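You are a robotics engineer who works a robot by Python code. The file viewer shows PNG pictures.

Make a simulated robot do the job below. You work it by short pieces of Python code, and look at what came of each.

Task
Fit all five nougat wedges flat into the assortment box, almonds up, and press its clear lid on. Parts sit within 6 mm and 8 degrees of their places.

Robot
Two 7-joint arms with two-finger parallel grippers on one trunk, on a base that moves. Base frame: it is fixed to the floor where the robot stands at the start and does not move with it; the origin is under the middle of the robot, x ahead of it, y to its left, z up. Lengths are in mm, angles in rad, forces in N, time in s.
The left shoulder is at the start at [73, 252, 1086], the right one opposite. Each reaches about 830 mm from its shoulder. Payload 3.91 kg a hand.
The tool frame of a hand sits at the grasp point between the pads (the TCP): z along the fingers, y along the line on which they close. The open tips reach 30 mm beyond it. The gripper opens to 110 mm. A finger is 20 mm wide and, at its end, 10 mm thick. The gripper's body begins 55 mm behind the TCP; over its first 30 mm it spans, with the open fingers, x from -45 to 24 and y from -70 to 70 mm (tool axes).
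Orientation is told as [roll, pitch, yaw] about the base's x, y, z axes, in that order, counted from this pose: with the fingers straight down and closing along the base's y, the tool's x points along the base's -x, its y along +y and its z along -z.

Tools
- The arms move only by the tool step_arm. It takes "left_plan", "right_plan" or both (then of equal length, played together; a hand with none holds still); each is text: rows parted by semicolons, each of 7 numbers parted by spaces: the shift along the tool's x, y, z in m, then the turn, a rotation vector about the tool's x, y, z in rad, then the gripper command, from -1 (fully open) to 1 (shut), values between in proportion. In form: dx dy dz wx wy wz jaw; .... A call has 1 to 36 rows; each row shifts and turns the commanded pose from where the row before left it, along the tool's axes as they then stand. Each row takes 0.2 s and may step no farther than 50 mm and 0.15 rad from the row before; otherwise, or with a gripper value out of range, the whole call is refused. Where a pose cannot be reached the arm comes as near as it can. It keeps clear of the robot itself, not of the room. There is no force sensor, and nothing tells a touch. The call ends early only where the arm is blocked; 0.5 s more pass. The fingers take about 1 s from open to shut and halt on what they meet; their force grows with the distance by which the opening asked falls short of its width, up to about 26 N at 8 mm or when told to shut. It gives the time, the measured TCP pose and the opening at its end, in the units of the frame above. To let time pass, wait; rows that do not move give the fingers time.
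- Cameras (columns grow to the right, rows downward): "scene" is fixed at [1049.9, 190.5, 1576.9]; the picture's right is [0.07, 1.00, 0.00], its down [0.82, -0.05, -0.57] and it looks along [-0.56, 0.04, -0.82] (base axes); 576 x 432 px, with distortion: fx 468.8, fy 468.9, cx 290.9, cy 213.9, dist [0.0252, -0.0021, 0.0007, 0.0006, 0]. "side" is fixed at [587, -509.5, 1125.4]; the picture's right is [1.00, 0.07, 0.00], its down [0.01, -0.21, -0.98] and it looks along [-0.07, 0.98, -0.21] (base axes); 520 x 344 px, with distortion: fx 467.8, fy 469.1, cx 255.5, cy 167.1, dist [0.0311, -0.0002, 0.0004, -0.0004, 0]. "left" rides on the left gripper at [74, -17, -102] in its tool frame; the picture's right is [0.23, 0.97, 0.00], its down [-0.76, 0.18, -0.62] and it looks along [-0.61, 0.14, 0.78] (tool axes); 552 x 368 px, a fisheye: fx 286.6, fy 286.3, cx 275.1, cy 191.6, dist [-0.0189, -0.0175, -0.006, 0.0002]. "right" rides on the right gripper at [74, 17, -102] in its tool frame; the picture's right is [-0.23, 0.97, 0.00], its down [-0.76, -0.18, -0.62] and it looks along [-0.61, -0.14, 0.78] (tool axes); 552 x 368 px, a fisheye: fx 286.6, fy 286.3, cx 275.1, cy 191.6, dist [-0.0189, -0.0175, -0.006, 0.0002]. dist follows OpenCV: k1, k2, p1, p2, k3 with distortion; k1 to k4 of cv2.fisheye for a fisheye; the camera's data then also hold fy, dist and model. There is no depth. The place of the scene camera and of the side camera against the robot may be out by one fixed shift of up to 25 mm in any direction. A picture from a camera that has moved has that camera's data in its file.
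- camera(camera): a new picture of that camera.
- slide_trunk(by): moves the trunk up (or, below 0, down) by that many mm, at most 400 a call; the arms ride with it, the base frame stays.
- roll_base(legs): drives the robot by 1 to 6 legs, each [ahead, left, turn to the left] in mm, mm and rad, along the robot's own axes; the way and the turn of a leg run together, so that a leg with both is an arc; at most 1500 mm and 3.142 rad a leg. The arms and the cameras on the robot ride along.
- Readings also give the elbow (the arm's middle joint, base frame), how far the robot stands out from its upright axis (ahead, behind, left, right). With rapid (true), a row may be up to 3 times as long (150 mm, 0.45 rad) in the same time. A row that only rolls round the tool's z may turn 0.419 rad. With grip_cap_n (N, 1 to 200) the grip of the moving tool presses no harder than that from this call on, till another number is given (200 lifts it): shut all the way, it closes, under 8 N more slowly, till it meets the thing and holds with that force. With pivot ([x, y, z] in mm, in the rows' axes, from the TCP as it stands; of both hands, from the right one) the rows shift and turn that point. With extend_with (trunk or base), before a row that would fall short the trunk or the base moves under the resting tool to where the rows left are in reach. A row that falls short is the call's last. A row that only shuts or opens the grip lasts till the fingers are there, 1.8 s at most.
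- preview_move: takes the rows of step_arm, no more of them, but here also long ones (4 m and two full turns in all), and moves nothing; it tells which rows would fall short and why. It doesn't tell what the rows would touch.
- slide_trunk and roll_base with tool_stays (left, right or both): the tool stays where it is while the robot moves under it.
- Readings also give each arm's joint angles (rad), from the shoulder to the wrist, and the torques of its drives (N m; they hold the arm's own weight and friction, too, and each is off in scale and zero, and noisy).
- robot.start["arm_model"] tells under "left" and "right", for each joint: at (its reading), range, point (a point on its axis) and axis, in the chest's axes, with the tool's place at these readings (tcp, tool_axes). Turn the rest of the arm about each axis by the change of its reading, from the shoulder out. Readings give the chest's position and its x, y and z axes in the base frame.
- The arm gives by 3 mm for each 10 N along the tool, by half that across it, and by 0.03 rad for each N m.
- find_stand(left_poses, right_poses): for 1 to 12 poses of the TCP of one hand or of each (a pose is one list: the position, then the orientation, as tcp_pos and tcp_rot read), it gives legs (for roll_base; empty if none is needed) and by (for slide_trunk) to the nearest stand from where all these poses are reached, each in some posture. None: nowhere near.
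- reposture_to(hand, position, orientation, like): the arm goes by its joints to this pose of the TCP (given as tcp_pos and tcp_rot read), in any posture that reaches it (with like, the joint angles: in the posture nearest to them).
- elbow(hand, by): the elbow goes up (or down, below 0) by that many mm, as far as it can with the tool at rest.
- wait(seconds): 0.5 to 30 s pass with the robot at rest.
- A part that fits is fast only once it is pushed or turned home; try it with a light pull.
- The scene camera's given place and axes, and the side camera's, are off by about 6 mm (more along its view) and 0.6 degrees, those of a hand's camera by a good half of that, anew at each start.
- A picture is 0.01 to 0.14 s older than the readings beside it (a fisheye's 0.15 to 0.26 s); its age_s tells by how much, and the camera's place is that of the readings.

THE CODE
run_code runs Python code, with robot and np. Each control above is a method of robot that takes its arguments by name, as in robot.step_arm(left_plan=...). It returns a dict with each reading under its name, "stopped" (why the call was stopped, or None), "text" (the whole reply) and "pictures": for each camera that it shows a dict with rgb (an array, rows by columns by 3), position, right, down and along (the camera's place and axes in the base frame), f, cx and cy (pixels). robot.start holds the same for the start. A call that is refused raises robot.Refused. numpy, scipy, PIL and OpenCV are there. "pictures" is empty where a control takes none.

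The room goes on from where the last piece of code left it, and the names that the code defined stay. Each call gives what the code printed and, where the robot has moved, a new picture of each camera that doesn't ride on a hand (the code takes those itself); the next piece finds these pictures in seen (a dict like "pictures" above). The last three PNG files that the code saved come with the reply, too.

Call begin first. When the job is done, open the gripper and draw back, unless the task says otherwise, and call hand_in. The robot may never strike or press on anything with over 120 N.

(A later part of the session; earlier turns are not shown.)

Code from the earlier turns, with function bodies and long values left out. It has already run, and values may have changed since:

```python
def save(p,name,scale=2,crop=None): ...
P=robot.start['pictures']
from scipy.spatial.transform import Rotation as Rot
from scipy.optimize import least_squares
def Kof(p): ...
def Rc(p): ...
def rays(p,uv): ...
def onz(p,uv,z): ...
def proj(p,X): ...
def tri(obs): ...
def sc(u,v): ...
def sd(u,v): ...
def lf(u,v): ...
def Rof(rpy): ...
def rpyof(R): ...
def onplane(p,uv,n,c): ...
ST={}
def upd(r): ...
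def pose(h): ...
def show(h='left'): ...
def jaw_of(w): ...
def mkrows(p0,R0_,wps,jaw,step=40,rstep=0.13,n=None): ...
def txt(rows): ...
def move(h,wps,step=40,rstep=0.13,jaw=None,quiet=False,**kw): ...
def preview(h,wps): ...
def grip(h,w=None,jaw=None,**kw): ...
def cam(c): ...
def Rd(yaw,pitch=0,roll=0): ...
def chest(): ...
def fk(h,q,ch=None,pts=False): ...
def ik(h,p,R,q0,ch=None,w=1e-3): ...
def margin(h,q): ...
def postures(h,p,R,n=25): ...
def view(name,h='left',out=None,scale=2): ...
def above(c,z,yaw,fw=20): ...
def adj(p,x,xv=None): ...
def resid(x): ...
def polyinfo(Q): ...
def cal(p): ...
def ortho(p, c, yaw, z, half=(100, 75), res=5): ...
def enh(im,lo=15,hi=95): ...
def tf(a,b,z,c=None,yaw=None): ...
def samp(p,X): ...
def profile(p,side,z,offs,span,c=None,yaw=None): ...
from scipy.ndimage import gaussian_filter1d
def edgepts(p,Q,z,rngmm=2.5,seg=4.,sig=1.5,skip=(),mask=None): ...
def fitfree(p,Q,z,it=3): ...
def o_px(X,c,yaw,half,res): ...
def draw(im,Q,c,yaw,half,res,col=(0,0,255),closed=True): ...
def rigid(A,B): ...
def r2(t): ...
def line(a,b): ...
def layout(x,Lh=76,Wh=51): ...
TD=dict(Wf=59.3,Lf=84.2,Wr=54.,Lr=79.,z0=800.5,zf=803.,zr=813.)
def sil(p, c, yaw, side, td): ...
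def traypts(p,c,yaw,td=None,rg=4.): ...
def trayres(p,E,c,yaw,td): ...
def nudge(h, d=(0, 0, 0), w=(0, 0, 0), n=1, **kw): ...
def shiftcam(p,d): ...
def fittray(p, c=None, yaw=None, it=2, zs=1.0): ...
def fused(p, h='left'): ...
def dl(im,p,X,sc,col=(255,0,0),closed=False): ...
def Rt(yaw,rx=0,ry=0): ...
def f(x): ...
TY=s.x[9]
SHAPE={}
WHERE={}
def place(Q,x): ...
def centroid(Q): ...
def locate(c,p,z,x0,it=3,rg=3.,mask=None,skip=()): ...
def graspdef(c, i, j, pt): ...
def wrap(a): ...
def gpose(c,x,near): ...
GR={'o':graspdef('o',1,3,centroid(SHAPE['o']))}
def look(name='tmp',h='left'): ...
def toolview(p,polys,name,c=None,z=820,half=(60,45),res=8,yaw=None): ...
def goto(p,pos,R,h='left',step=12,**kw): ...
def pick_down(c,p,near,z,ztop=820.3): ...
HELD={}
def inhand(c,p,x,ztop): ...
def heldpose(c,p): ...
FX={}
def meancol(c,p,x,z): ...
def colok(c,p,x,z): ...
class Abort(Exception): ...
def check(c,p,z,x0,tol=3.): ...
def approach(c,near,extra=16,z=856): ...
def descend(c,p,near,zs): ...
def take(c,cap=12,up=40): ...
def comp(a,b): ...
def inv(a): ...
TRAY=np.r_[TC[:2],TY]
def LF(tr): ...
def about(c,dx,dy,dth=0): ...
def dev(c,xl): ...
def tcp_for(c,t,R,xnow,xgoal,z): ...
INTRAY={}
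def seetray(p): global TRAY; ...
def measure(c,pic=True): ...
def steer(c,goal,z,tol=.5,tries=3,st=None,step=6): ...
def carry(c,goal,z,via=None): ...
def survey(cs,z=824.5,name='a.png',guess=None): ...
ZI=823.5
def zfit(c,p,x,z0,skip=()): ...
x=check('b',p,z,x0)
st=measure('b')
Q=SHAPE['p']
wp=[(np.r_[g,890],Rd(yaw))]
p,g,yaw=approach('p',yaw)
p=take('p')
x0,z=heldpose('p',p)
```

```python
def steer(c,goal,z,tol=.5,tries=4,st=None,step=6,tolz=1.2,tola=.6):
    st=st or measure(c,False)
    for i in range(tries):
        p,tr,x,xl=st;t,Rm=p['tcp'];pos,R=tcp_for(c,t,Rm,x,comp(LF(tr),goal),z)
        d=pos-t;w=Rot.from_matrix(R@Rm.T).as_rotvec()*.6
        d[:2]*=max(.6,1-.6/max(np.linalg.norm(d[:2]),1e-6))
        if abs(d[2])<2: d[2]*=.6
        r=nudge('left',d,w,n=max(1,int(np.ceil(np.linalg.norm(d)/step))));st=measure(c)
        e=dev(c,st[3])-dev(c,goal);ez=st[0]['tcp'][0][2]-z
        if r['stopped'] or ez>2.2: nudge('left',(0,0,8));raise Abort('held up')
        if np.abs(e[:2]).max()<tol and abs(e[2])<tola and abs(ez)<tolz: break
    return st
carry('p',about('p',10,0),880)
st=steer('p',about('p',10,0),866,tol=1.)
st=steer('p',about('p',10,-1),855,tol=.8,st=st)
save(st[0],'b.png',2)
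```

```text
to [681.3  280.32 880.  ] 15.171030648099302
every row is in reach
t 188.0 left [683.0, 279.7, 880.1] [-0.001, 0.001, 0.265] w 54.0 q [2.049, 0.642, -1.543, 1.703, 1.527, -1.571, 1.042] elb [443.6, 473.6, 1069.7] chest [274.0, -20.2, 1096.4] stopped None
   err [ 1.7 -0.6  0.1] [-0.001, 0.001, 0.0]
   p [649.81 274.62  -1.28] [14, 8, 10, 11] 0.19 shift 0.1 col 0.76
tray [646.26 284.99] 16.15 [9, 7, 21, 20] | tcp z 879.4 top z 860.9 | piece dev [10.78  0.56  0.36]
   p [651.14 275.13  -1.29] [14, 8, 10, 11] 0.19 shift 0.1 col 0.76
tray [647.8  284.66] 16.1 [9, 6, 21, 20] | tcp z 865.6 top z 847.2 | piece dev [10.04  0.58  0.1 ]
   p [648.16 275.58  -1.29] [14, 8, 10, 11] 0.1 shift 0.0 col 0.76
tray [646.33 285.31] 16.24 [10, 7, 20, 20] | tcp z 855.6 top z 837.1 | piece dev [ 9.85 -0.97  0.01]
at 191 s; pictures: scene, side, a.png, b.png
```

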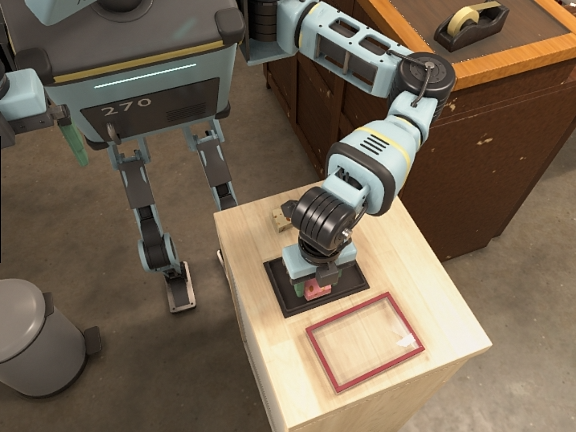

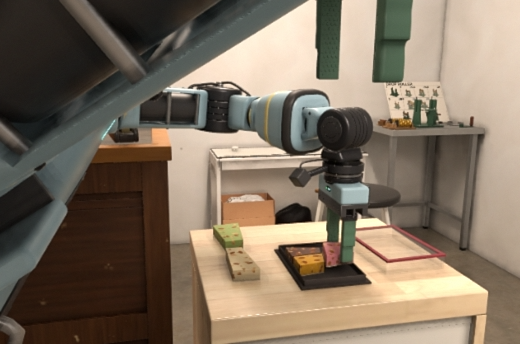

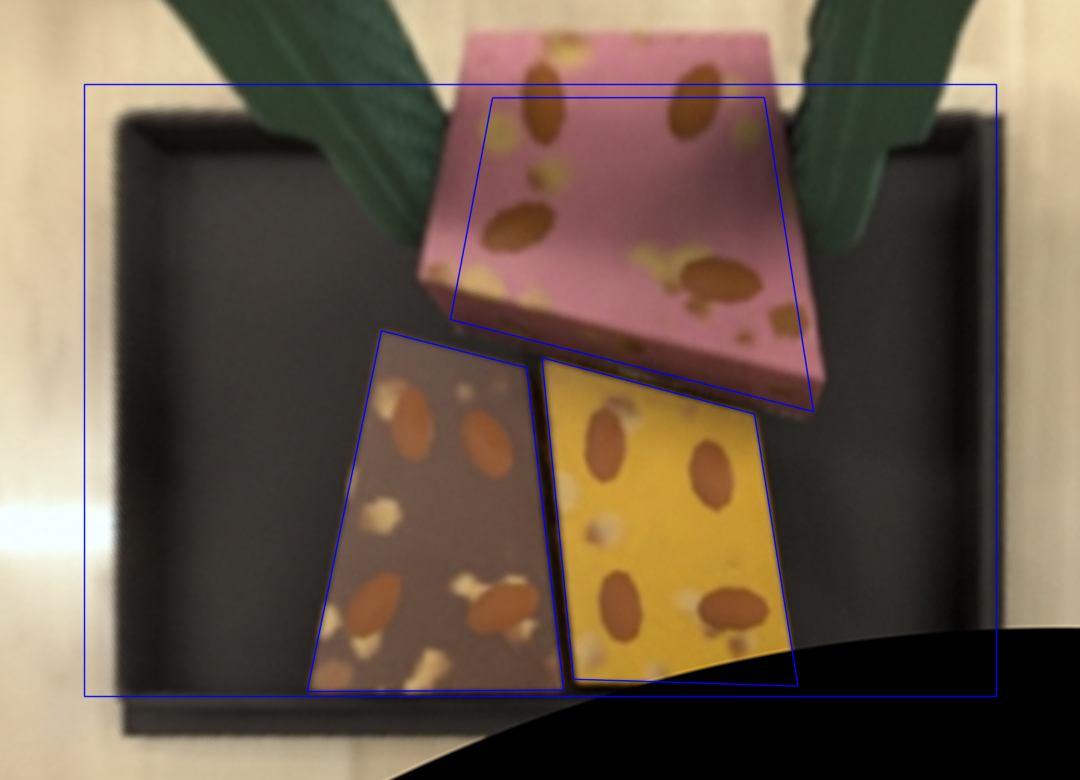

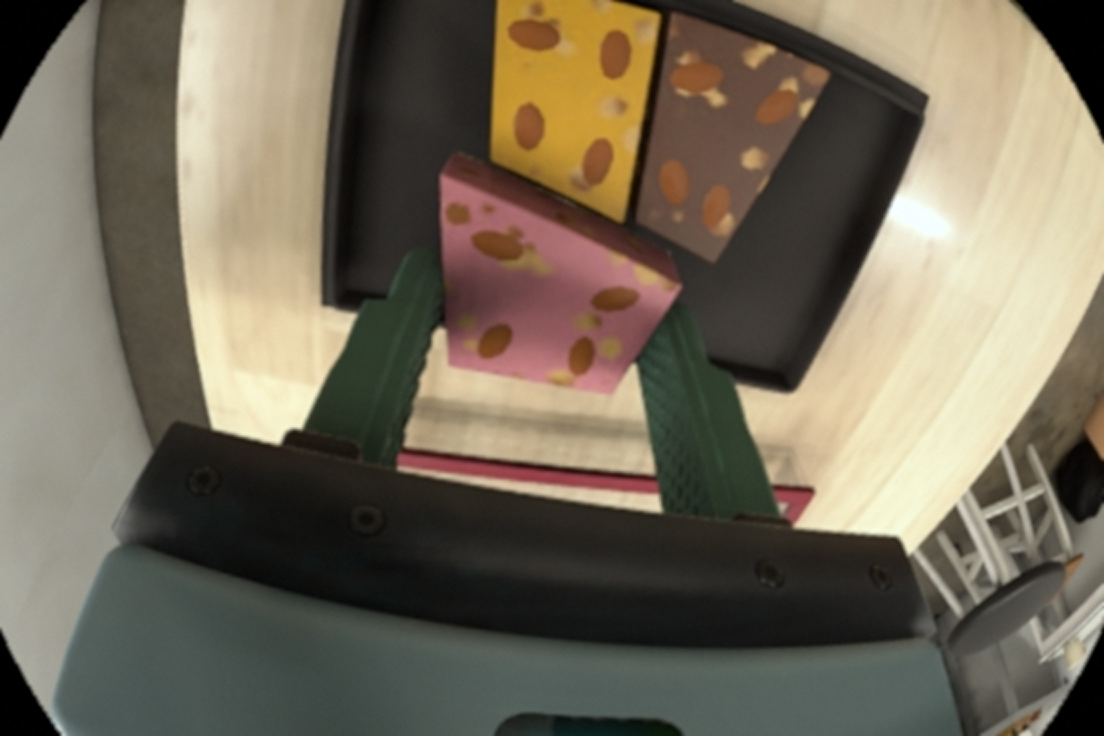

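```python
st=steer('p',about('p',10,-1),849,tol=1.,st=st)
st=steer('p',about('p',10,-1),844,tol=1.2,st=st)
st=steer('p',about('p',-.5,-.2),844,tol=.6,st=st,step=4)
save(st[0],'b.png',2)
```

```text
p [648.63 275.82  -1.29] [14, 8, 10, 11] 0.1 shift 0.0 col 0.76
tray [646.72 285.33] 16.2 [10, 8, 21, 20] | tcp z 848.1 top z 829.7 | piece dev [ 9.69 -0.82 -0.03]
   p [648.28 273.87  -1.29] [14, 8, 10, 11] 0.1 shift 0.1 col 0.76
tray [646.33 284.49] 16.17 [11, 8, 21, 21] | tcp z 844.1 top z 825.7 | piece dev [10.7  -1.07  0.09]
   p [646.64 285.03  -1.29] [14, 8, 10, 11] 0.1 shift 0.0 col 0.76
tray [646.37 285.02] 16.19 [7, 6, 21, 20] | tcp z 844.4 top z 826.0 | piece dev [0.04 0.27 0.05]
at 195 s; pictures: scene, side, a.png, b.png
```

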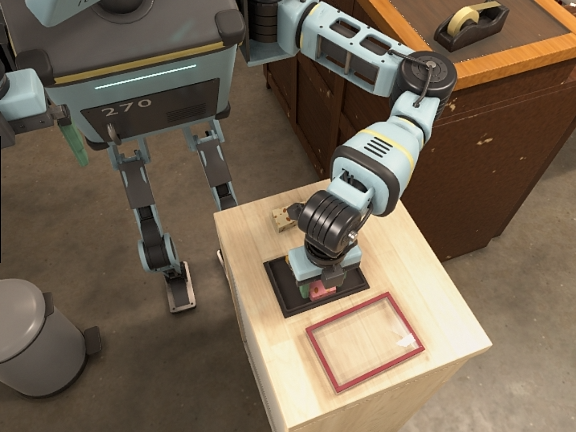

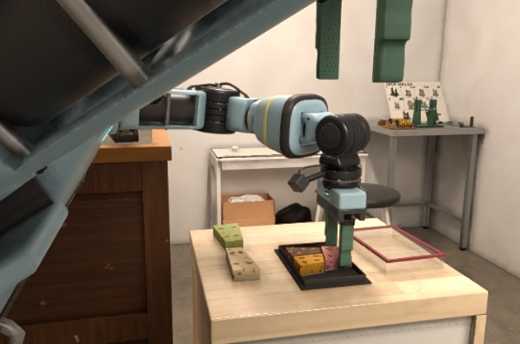

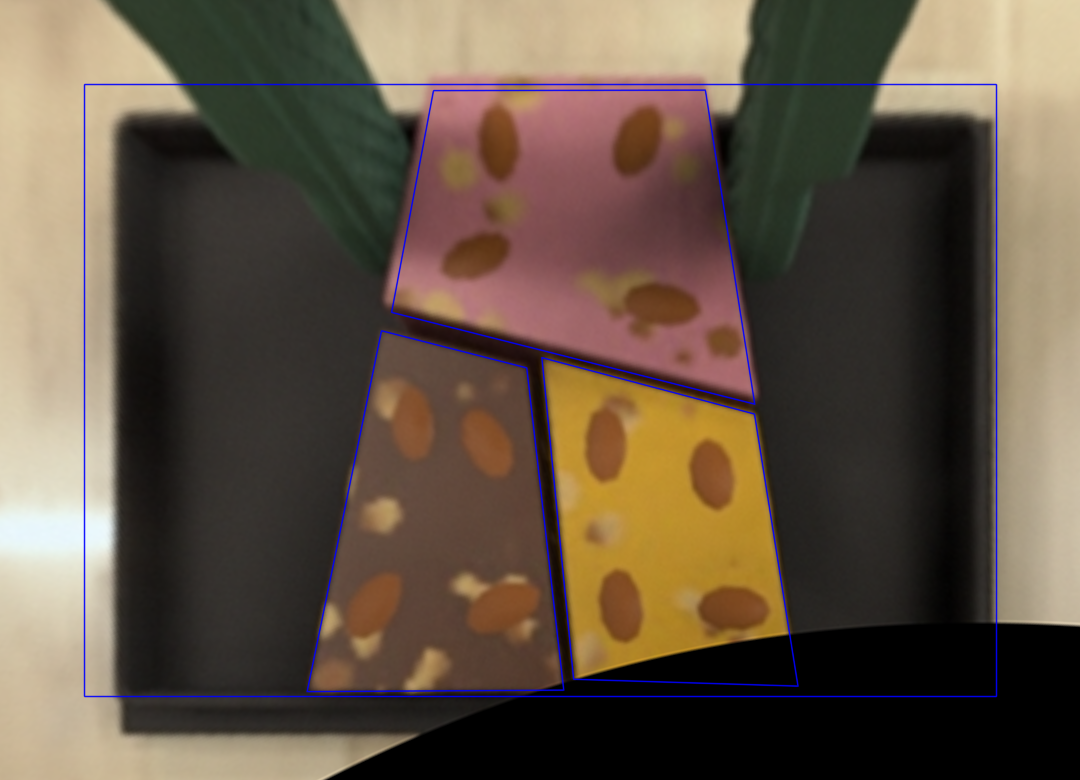

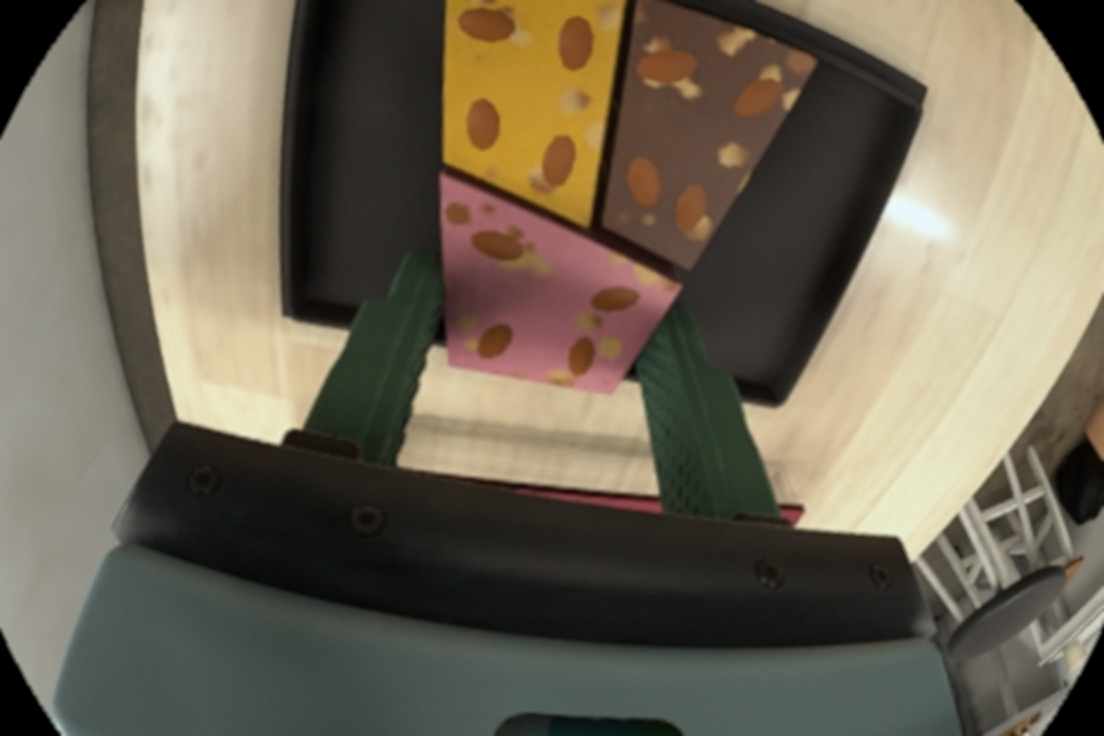

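```python
nudge('left',(0,0,-2.4));st=measure('p')
grip('left',w=66);nudge('left',(0,0,45),n=5)
INTRAY['p']=st[3]
move('left',[(tf(0,0,890),Rd(TY))],jaw=-1,quiet=True)
p,tr=survey('obp',z=ZI)
Q=SHAPE['g'];GR['g']=graspdef('g',1,3,np.array([-53,0.]));print(GR['g'],np.degrees(GR['g'][1]),centroid(Q),Q)
g,yaw=gpose('g',WHERE['g'],np.radians(23));print(g,np.degrees(yaw))
wp=[(np.r_[g,890],Rd(yaw))];print(preview('left',wp));move('left',wp,jaw=-1)
p=look();WHERE['g']=check('g',p,820.3,WHERE['g']);save(p,'b.png',2)
```

```text
p [646.28 284.84  -1.29] [14, 8, 10, 11] 0.11 shift 0.0 col 0.76
tray [645.96 284.88] 16.2 [8, 7, 21, 20] | tcp z 842.0 top z 823.5 | piece dev [ 0.13  0.29 -0.  ]
grip 66.0 None
tray [646.24 284.5 ] 16.11 [36, 22, 22, 19]
o [-0.62  1.28 -0.56] [7, 10, 8, 12] 0.09 0.7375
b [-0.7  -0.21 -0.32] [9, 14, 4, 12] 0.1 0.7875
p [0.02 0.51 0.07] [14, 8, 10, 11] 0.11 0.7875
(array([-53.  ,   0.01]), np.float64(1.5772496412378871), np.float64(98.85771989547507)) 90.36974768145417 [-52.02   3.63] [[-75.21 -49.63]
 [-75.18  49.36]
 [-19.53  49.56]
 [-39.61 -49.29]]
[474.44 393.58] 23.28268809073629
every row is in reach
t 201.1 left [473.4, 392.2, 893.3] [0.004, 0.002, 0.409] w 109.6 q [2.016, 1.388, -1.489, 2.344, 1.555, -1.583, 1.08] elb [217.1, 560.7, 1082.3] chest [272.7, -20.3, 1097.5] stopped None
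   err [-1.  -1.4  3.3] [0.003, 0.003, 0.003]
   g [522.68 414.14   0.4 ] [23, 12, 23, 7] 0.11 shift 0.6 col 0.74
at 202 s; pictures: scene, side, a.png, b.png
```

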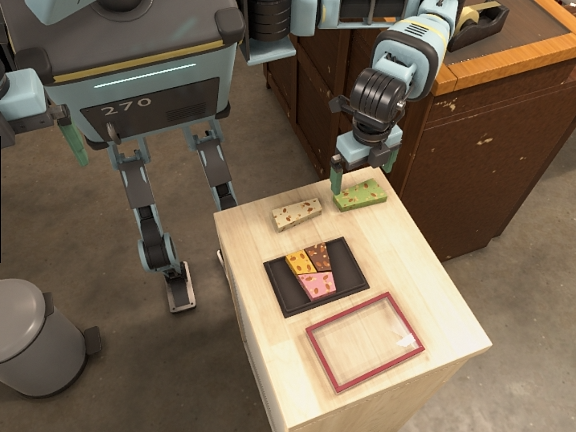

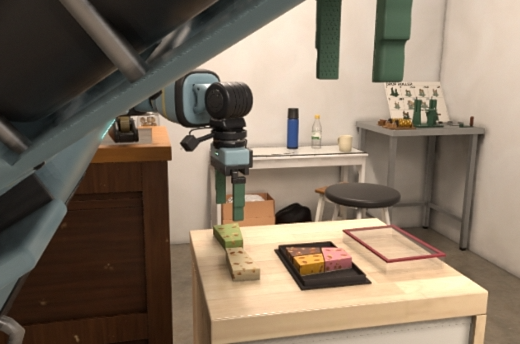

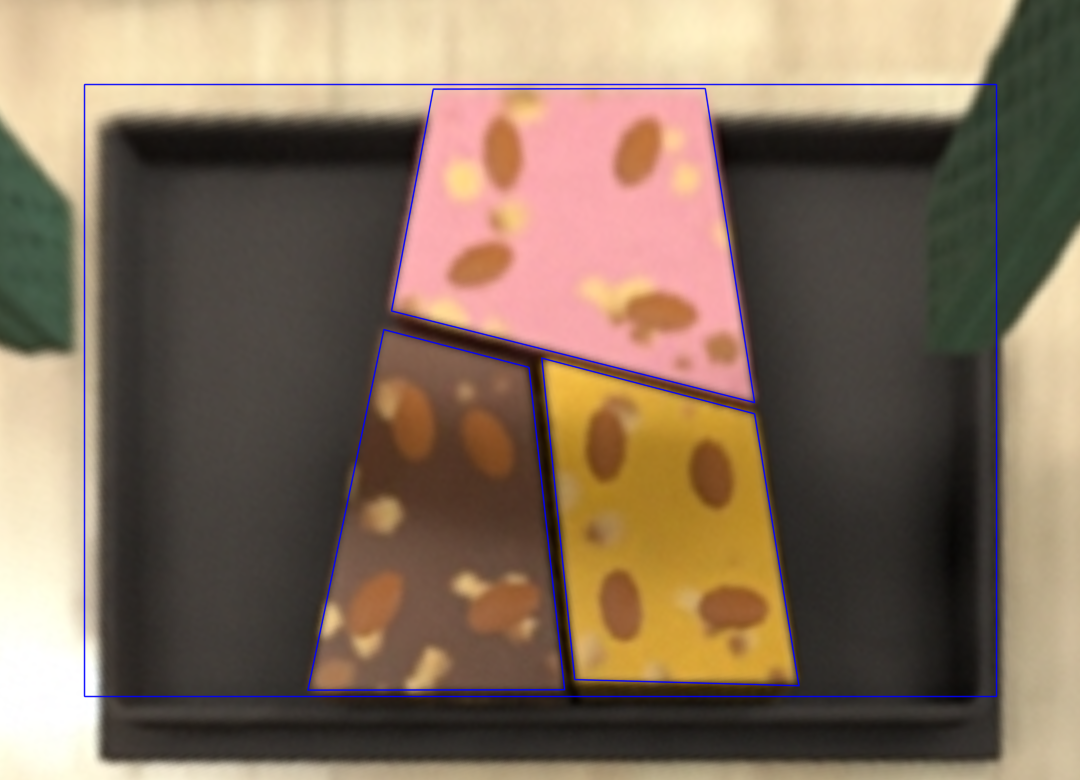

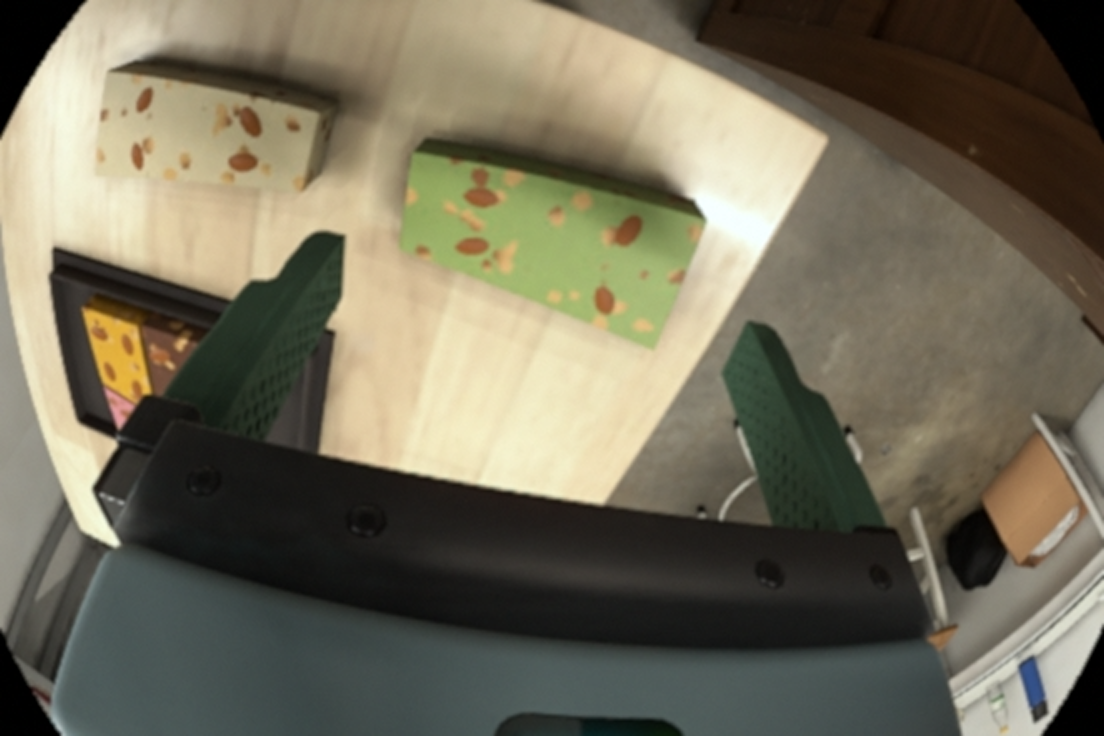

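```python
SC=adj(P['scene'],FX['scene'])
print('dispenser foot',onz(SC,[[436,40],[452,52],[503,30]],962).round(0).tolist(),'cabinet',tri([(SC,np.array([437,90.])),(adj(P['side'],FX['side']),np.array([171,147.]))]))
r=upd(robot.elbow(hand='left',by=70));show()
p,g,yaw=approach('g',yaw);print('z by size',zfit('g',p,WHERE['g'],820.3));show()
```

```text
dispenser foot [[177.0, 596.0, 962.0], [221.0, 620.0, 962.0], [155.0, 753.0, 962.0]] cabinet (array([322.92, 561.45, 957.85]), [2.9587311078108645, 2.567348825812973])
t 203.7 left [473.5, 392.4, 892.8] [0.004, 0.002, 0.409] w 109.6 q [2.908, 1.288, -2.491, 2.342, 1.627, -1.337, 1.075] elb [221.0, 552.5, 1153.6] chest [272.7, -21.5, 1100.4] stopped None
   g [522.14 413.4    0.41] [23, 12, 23, 7] 0.3 shift 1.1 col 0.74
   g [522.65 414.05   0.41] [23, 12, 23, 7] 0.19 shift 0.9 col 0.74
off [ 1.23  1.   -0.03] [ 7.51  4.74 -4.41]
z by size 820.2016715830871
t 206.9 left [473.0, 392.0, 856.0] [-0.009, -0.001, 0.416] w 109.6 q [2.798, 1.302, -2.473, 2.342, 1.534, -1.279, 1.1] elb [224.6, 557.0, 1129.8] chest [272.4, -21.5, 1093.8] stopped None
at 207 s; pictures: scene, side, a.png
```

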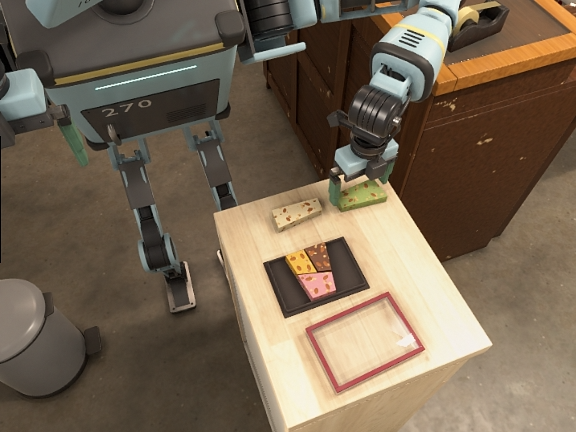

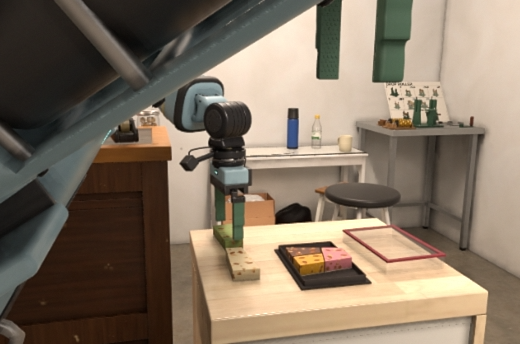

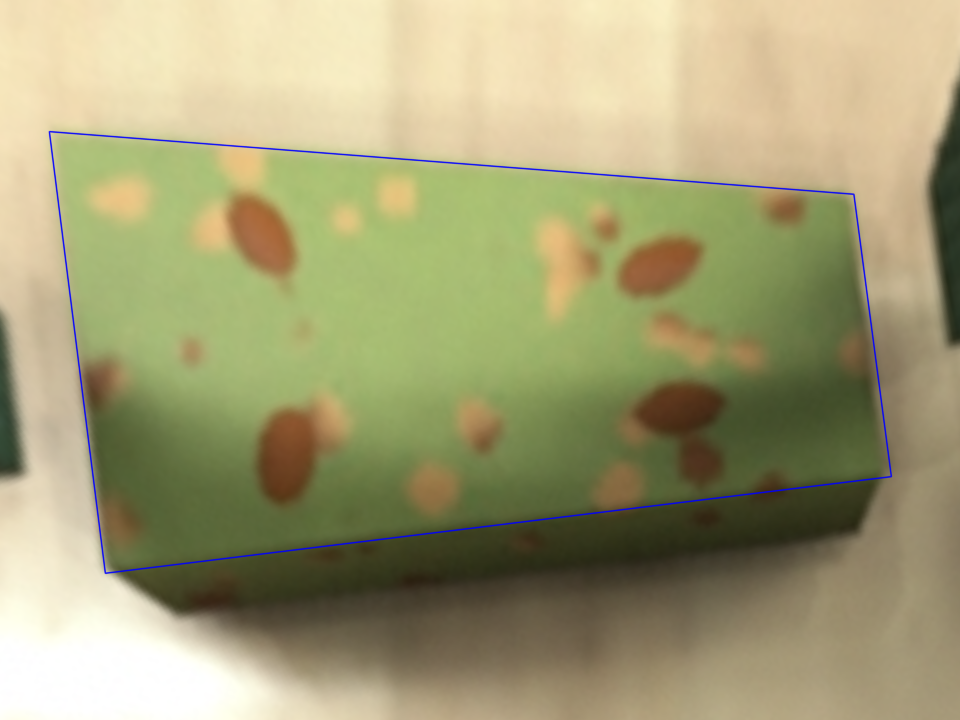

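```python
p=descend('g',p,yaw,[846,842]);print('z by size',zfit('g',p,WHERE['g'],820.3),p['tcp'][0])
p=take('g',cap=15);x0,z=heldpose('g',p);print(z,zfit('g',p,x0,z));show()
```

```text
off [-0.91 -0.37  0.16] [-4.36 -3.76 -3.4 ]
   g [522.34 413.38   0.41] [23, 12, 23, 7] 0.31 shift 0.9 col 0.72
off [ 0.45 -0.57  0.16] [4.64 2.74 0.51]
   g [521.85 413.68   0.41] [23, 12, 23, 7] 0.3 shift 0.6 col 0.72
z by size 820.1373983739832 [473.28 392.84 841.84]
grip 98.8 None
expected 98.85771989547507
   g [521.86 414.04   0.41] [23, 12, 23, 7] 0.17 shift 0.4 col 0.71
[473.22 392.75 841.83]
in hand [[22.5, -49.1, 21.8], [21.7, 49.9, 21.3], [-33.9, 49.6, 21.3], [-13.1, -49.1, 21.8]]
   g [522.44 414.77   0.41] [23, 12, 23, 7] 0.3 shift 0.3 col 0.74
slip [-0.01  0.39  0.  ] 98.7
861.4897843623318 858.7072984866256
t 213.1 left [474.2, 393.4, 882.7] [-0.006, -0.001, 0.417] w 98.7 q [2.578, 1.363, -2.136, 2.342, 1.569, -1.428, 1.084] elb [218.2, 559.3, 1118.5] chest [272.2, -20.4, 1097.1] stopped None
at 213 s; pictures: scene, side, a.png, b.png
```

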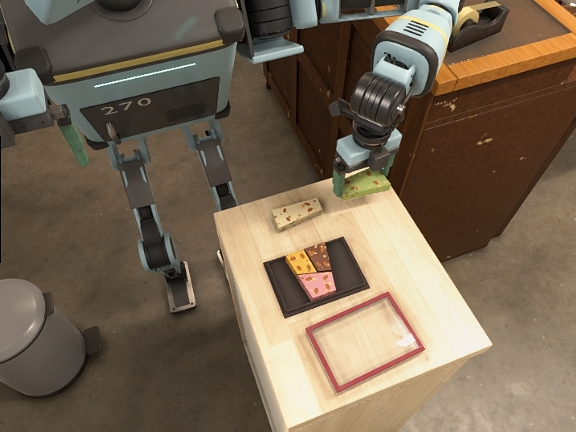

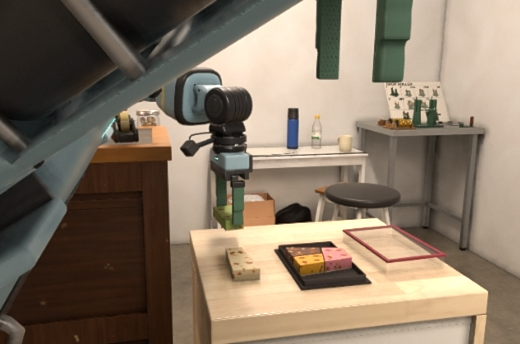

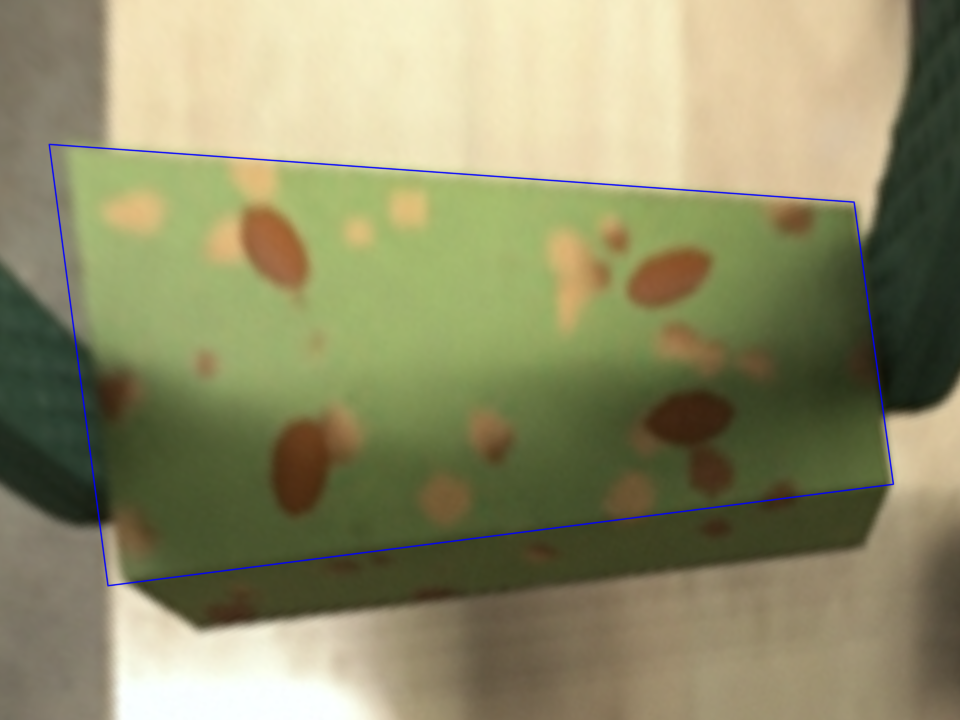

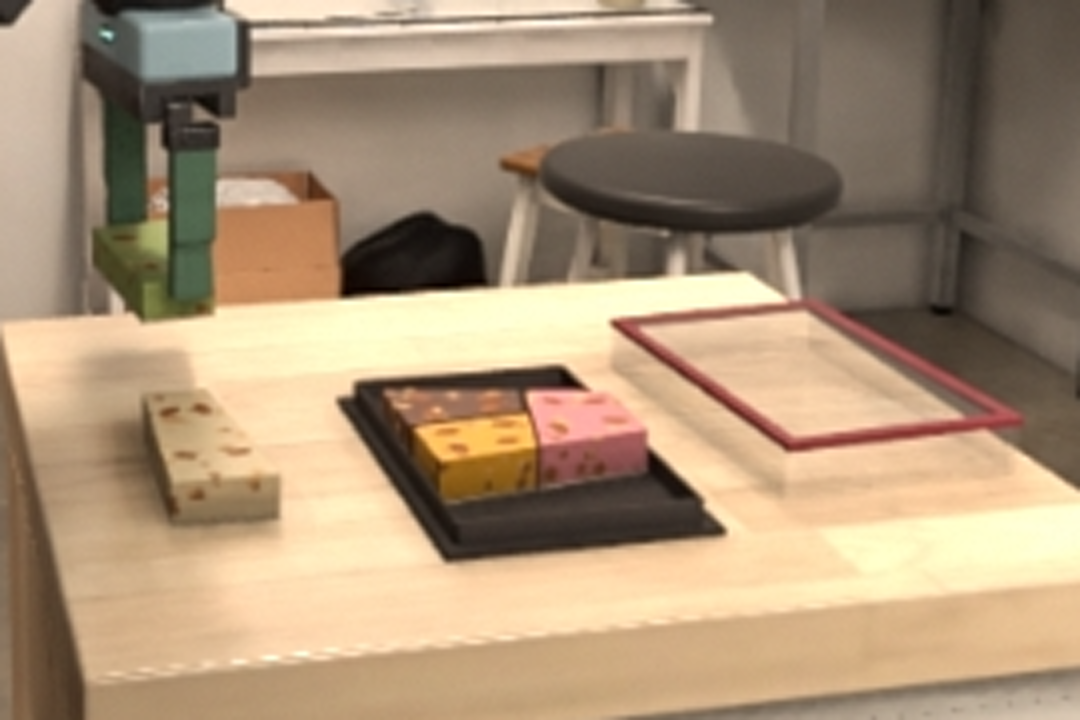

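```python
def fit6(c,p,x,z):
    # full pose of the top face from its outline: x,y,yaw,z and two tilts
    Q=place(SHAPE[c],x);E=edgepts(p,Q,z,rngmm=3,sig=2.5);uv=proj(p,np.array([np.r_[e[1],z] for e in E]));d=rays(p,uv);o=p['position'];cen=centroid(Q);idx=np.array([e[0] for e in E])
    S3=np.c_[Q-cen,np.zeros(4)]
    def W(y): return S3@Rot.from_rotvec(y[3:]).as_matrix().T+np.r_[cen,z]+y[:3]
    def f(y):
        w=W(y);N=np.cross(w-o,np.roll(w,-1,0)-o);N/=np.linalg.norm(N,axis=1)[:,None]
        return np.r_[(N[idx]*d).sum(1)*140,y[3:5]*2]
    s=least_squares(f,np.zeros(6),loss='soft_l1',f_scale=.15,x_scale=[1,1,1,.02,.02,.02]);t,R=p['tcp']
    return (W(s.x)-t)@R,np.median(np.abs(s.fun))
print(fit6('g',p,x0,z-2))
nudge('left',(0,0,-33),n=4,grip_cap_n=26)
for i in range(3):
    p=look();x0,z=heldpose('g',p);print(ST['time'],ST['left_grip_width'],z-zfit('g',p,x0,z-1),fit6('g',p,x0,z-2)[0].round(1).tolist())
    upd(robot.wait(seconds=1))
save(p,'a.png',2);save(cam('side'),'b.png',8,(190,180,300,290))
```

```text
(array([[ 21.32, -49.31,  23.5 ],
       [ 20.  ,  49.67,  23.46],
       [-35.65,  49.15,  23.73],
       [-14.29, -49.44,  23.67]]), np.float64(0.04675017299862527))
214.8 98.5 1.3759942154738383 [[21.1, -49.5, 23.9], [20.3, 49.5, 23.4], [-35.4, 49.2, 23.4], [-14.5, -49.5, 23.9]]
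216.3 98.5 1.3539823008848089 [[21.0, -49.6, 24.0], [20.3, 49.4, 23.2], [-35.3, 49.2, 23.3], [-14.6, -49.5, 24.1]]
217.8 98.5 1.5397520058349983 [[21.1, -49.5, 23.9], [20.2, 49.5, 23.3], [-35.4, 49.2, 23.4], [-14.5, -49.5, 23.9]]
at 219 s; pictures: scene, side, a.png, b.png
```

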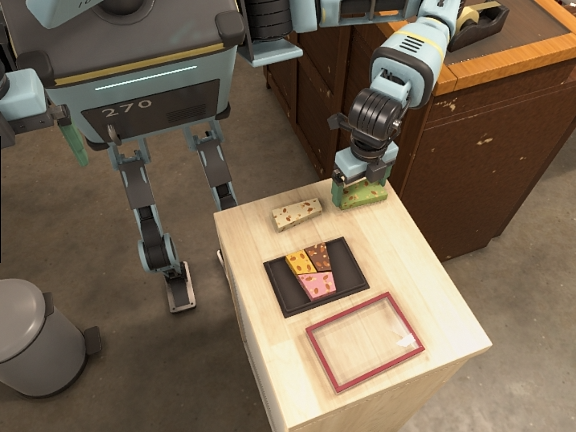

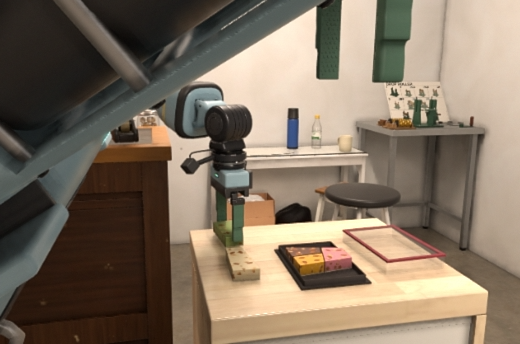

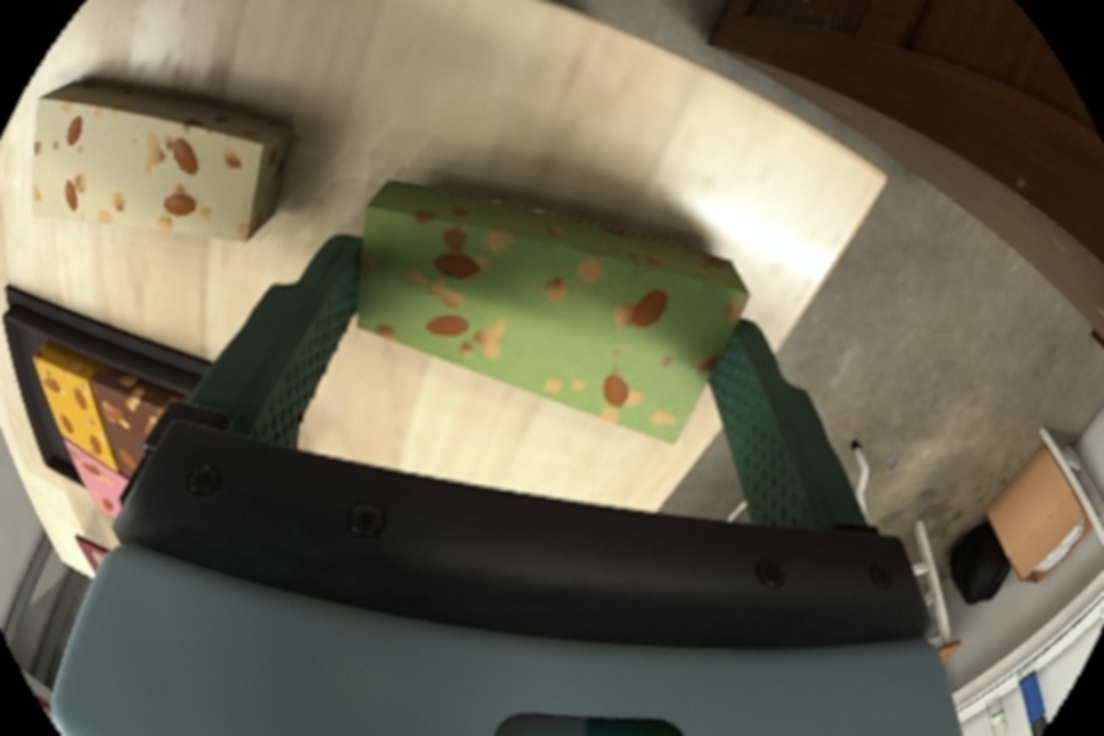

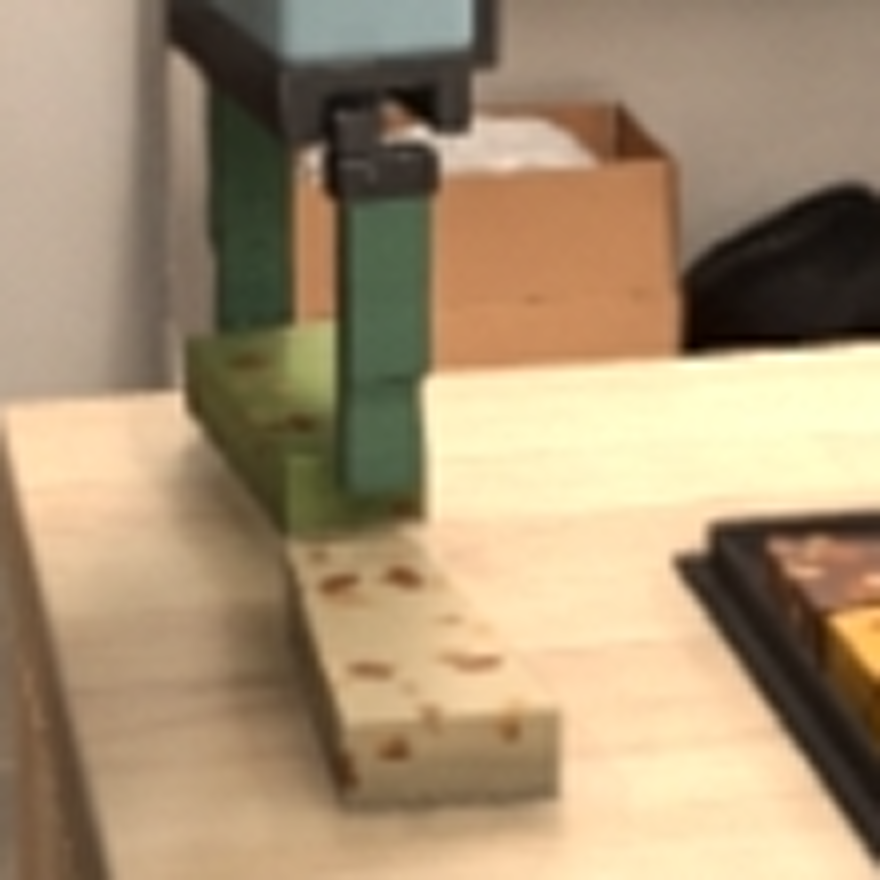

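```python
t,R=p['tcp'];z=t[2]-23.0;x=check('g',p,z,x0);inhand('g',p,x,z)
HELD['g'][:,2]=23.
nudge('left',(0,0,40),n=4)
carry('g',about('g',-5,0),886)
st=steer('g',about('g',-5,0),871,tol=1.)
st=steer('g',about('g',-4,0),860,tol=.8,st=st)
print(fit6('g',st[0],st[2],st[0]['tcp'][0][2]-23)[0].round(1).tolist())
save(st[0],'b.png',2);save(cam('side'),'c.png',6,(250,200,400,310))
```

```text
g [522.58 414.03   0.41] [23, 12, 23, 7] 0.19 shift 1.2 col 0.74
in hand [[21.5, -49.6, 23.2], [20.6, 49.4, 22.7], [-35.0, 49.1, 22.8], [-14.1, -49.6, 23.3]]
to [629.98 341.75 886.  ] -73.28106855416135
every row is in reach
t 224.3 left [628.8, 341.5, 885.7] [0.001, 0.004, -1.283] w 98.5 q [2.389, 0.843, -1.957, 1.881, 1.693, -1.353, -0.578] elb [380.4, 511.9, 1139.8] chest [272.8, -19.9, 1094.5] stopped None
   err [-1.2 -0.3 -0.3] [0.004, 0.0, -0.004]
TRAY? [646.35 285.35   0.28   0.37] [19, 1, 23, 0] 0.026569670964409653
Traceback (most recent call last):
  File "code45", line 6, in <module>
    st=steer('g',about('g',-5,0),871,tol=1.)
  File "code39", line 3, in steer
    st=st or measure(c,False)
             ~~~~~~~^^^^^^^^^
  File "code30", line 22, in measure
    p,tr,n=seetray(look());x0,z=heldpose(c,p);x=check(c,p,z,x0);xl=comp(inv(LF(tr)),x)
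           ~~~~~~~^^^^^^^^
  File "code30", line 17, in seetray
    if np.linalg.norm(x[:2]-TRAY[:2])>3 or m>.3 or sum(k>=5 for k in n)<3: print('TRAY?',x,n,m);save(p,'a.png',2);raise Abort('tray not as expected')
                                                                                                                  ^^^^^^^^^^^^^^^^^^^^^^^^^^^^^^^^^^^
Abort: tray not as expected
at 225 s; pictures: scene, side, a.png
```

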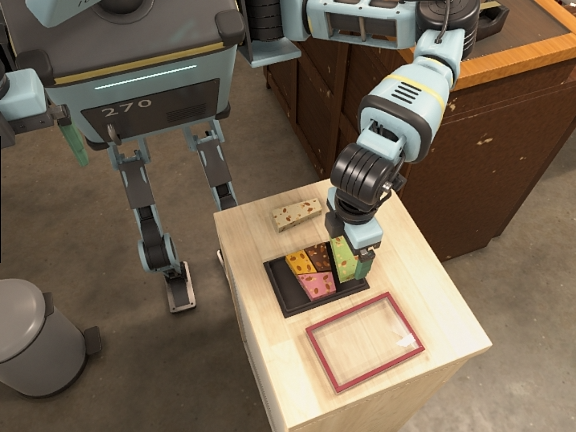

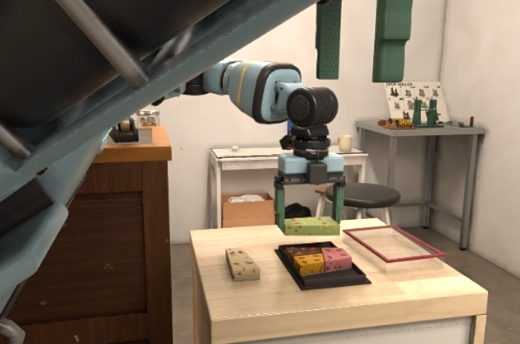

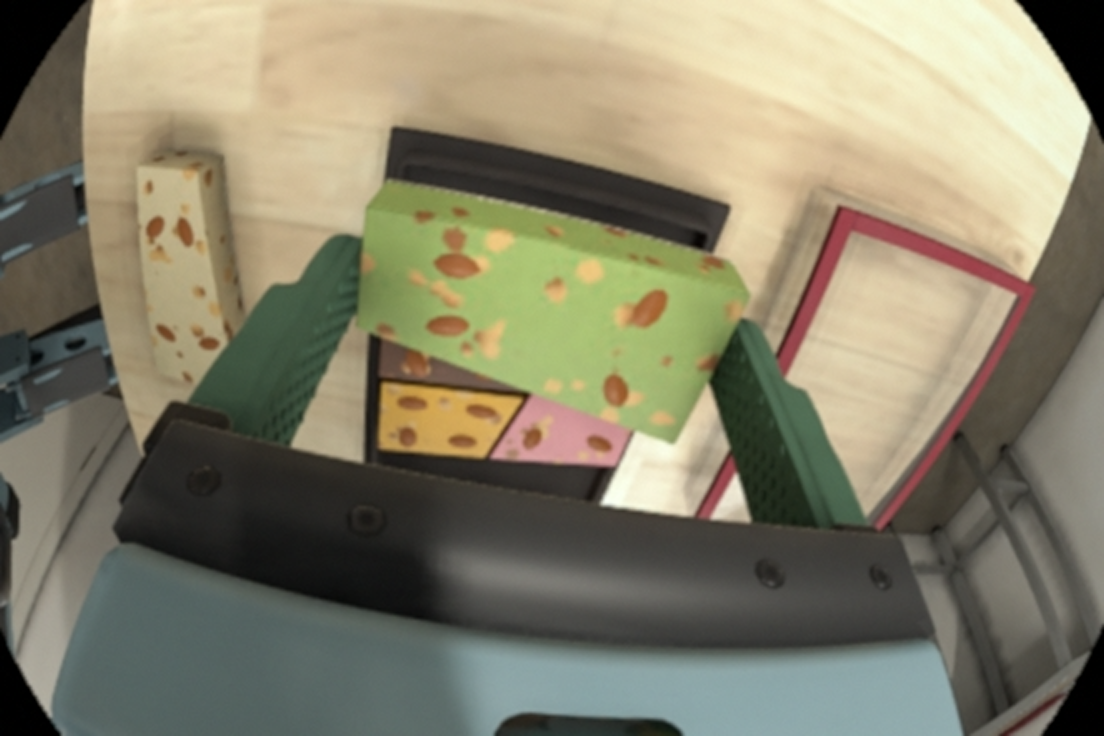

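```python
def traypts(p,c,yaw,td=None,rg=4.):
    td=td or TD;out=[]
    for side in'NFLR':
        o,z=sil(p,c,yaw,side,td);offs=np.arange(o-rg-2,o+rg+2,.1)
        half=(td['Lf'] if side in'NF' else td['Wf'])-2 if z<810 else (td['Lr'] if side in'NF' else td['Wr'])-3
        ts=np.linspace(-half,half,int(2*half/3)+1)
        for t0,t1 in zip(ts[:-1],ts[1:]):
            O,T=np.meshgrid(offs,np.linspace(t0,t1,5))
            a,b={'N':(-O,T),'F':(O,T),'L':(T,O),'R':(T,-O)}[side]
            X=np.moveaxis(tf(a,b,np.full(a.shape,z),c,yaw),0,-1);pr=samp(p,X).mean(0)
            if not np.isfinite(pr).all(): continue
            g=gaussian_filter1d(pr.mean(1),2,order=1,mode='nearest');m=20+np.argmax(g[20:-20])
            ins=pr[m-18];ou=pr[m+18]
            if ins.max()>115 or ins.max()-ins.min()>22 or ou.mean()<120 or ou[0]<ou[1]-3 or ou[0]-ou[2]>75 or ou[0]-ou[1]>40 or ins.mean()<12 or ins[1]>ins[0]+6: continue
            lev=(ins.mean()+ou.mean())/2;seg=pr[m-18:m+19].mean(1);k=np.argmax(seg>lev)
            if k==0: continue
            of=offs[m-18+k-1]+.1*(lev-seg[k-1])/(seg[k]-seg[k-1]);tm=(t0+t1)/2
            a,b={'N':(-of,tm),'F':(of,tm),'L':(tm,of),'R':(tm,-of)}[side]
            out.append((side,proj(p,tf(a,b,z,c,yaw))[0]))
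    return out
def seetray(p):
    x,n,m=fittray(p,TRAY[:2],TRAY[2],zs=.6)
    if np.linalg.norm(x[:2]-TRAY[:2])>3 or m>.3 or sum(k>=3 for k in n)<3: print('TRAY?',x,n,m);save(p,'a.png',2);raise Abort('tray not as expected')
    q=shiftcam(p,(0,0,x[3]));q['tcp']=(p['tcp'][0]+[0,0,x[3]],p['tcp'][1])
    return q,x[:3],n
st=steer('g',about('g',-5,0),871,tol=1.)
st=steer('g',about('g',-4,0),860,tol=.8,st=st)
print(fit6('g',st[0],st[2],st[0]['tcp'][0][2]-23)[0].round(1).tolist())
save(st[0],'b.png',2);save(cam('side'),'c.png',6,(250,200,400,310))
```

```text
g [644.8  290.    -1.29] [23, 12, 23, 7] 0.2 shift 0.2 col 0.75
tray [646.39 285.26] 16.25 [30, 10, 38, 0] | tcp z 886.4 top z 863.4 | piece dev [-5.   -0.24  0.05]
   g [644.57 289.7   -1.29] [23, 12, 23, 7] 0.2 shift 0.2 col 0.75
tray [646.65 284.82] 16.27 [29, 6, 38, 0] | tcp z 872.2 top z 849.2 | piece dev [-5.26 -0.54 -0.09]
   g [644.99 290.59  -1.29] [23, 12, 23, 7] 0.11 shift 0.1 col 0.74
tray [646.27 285.7 ] 16.24 [29, 6, 38, 0] | tcp z 871.6 top z 848.6 | piece dev [-5.06  0.07  0.07]
   g [645.   289.79  -1.29] [23, 12, 23, 7] 0.2 shift 0.0 col 0.75
tray [646.49 285.72] 16.14 [22, 3, 38, 0] | tcp z 859.5 top z 836.5 | piece dev [-4.33 -0.4   0.11]
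[[21.2, -49.3, 23.3], [20.5, 49.7, 23.8], [-35.2, 49.4, 23.4], [-14.4, -49.3, 23.1]]
at 229 s; pictures: scene, side, a.png, b.png, c.png
```

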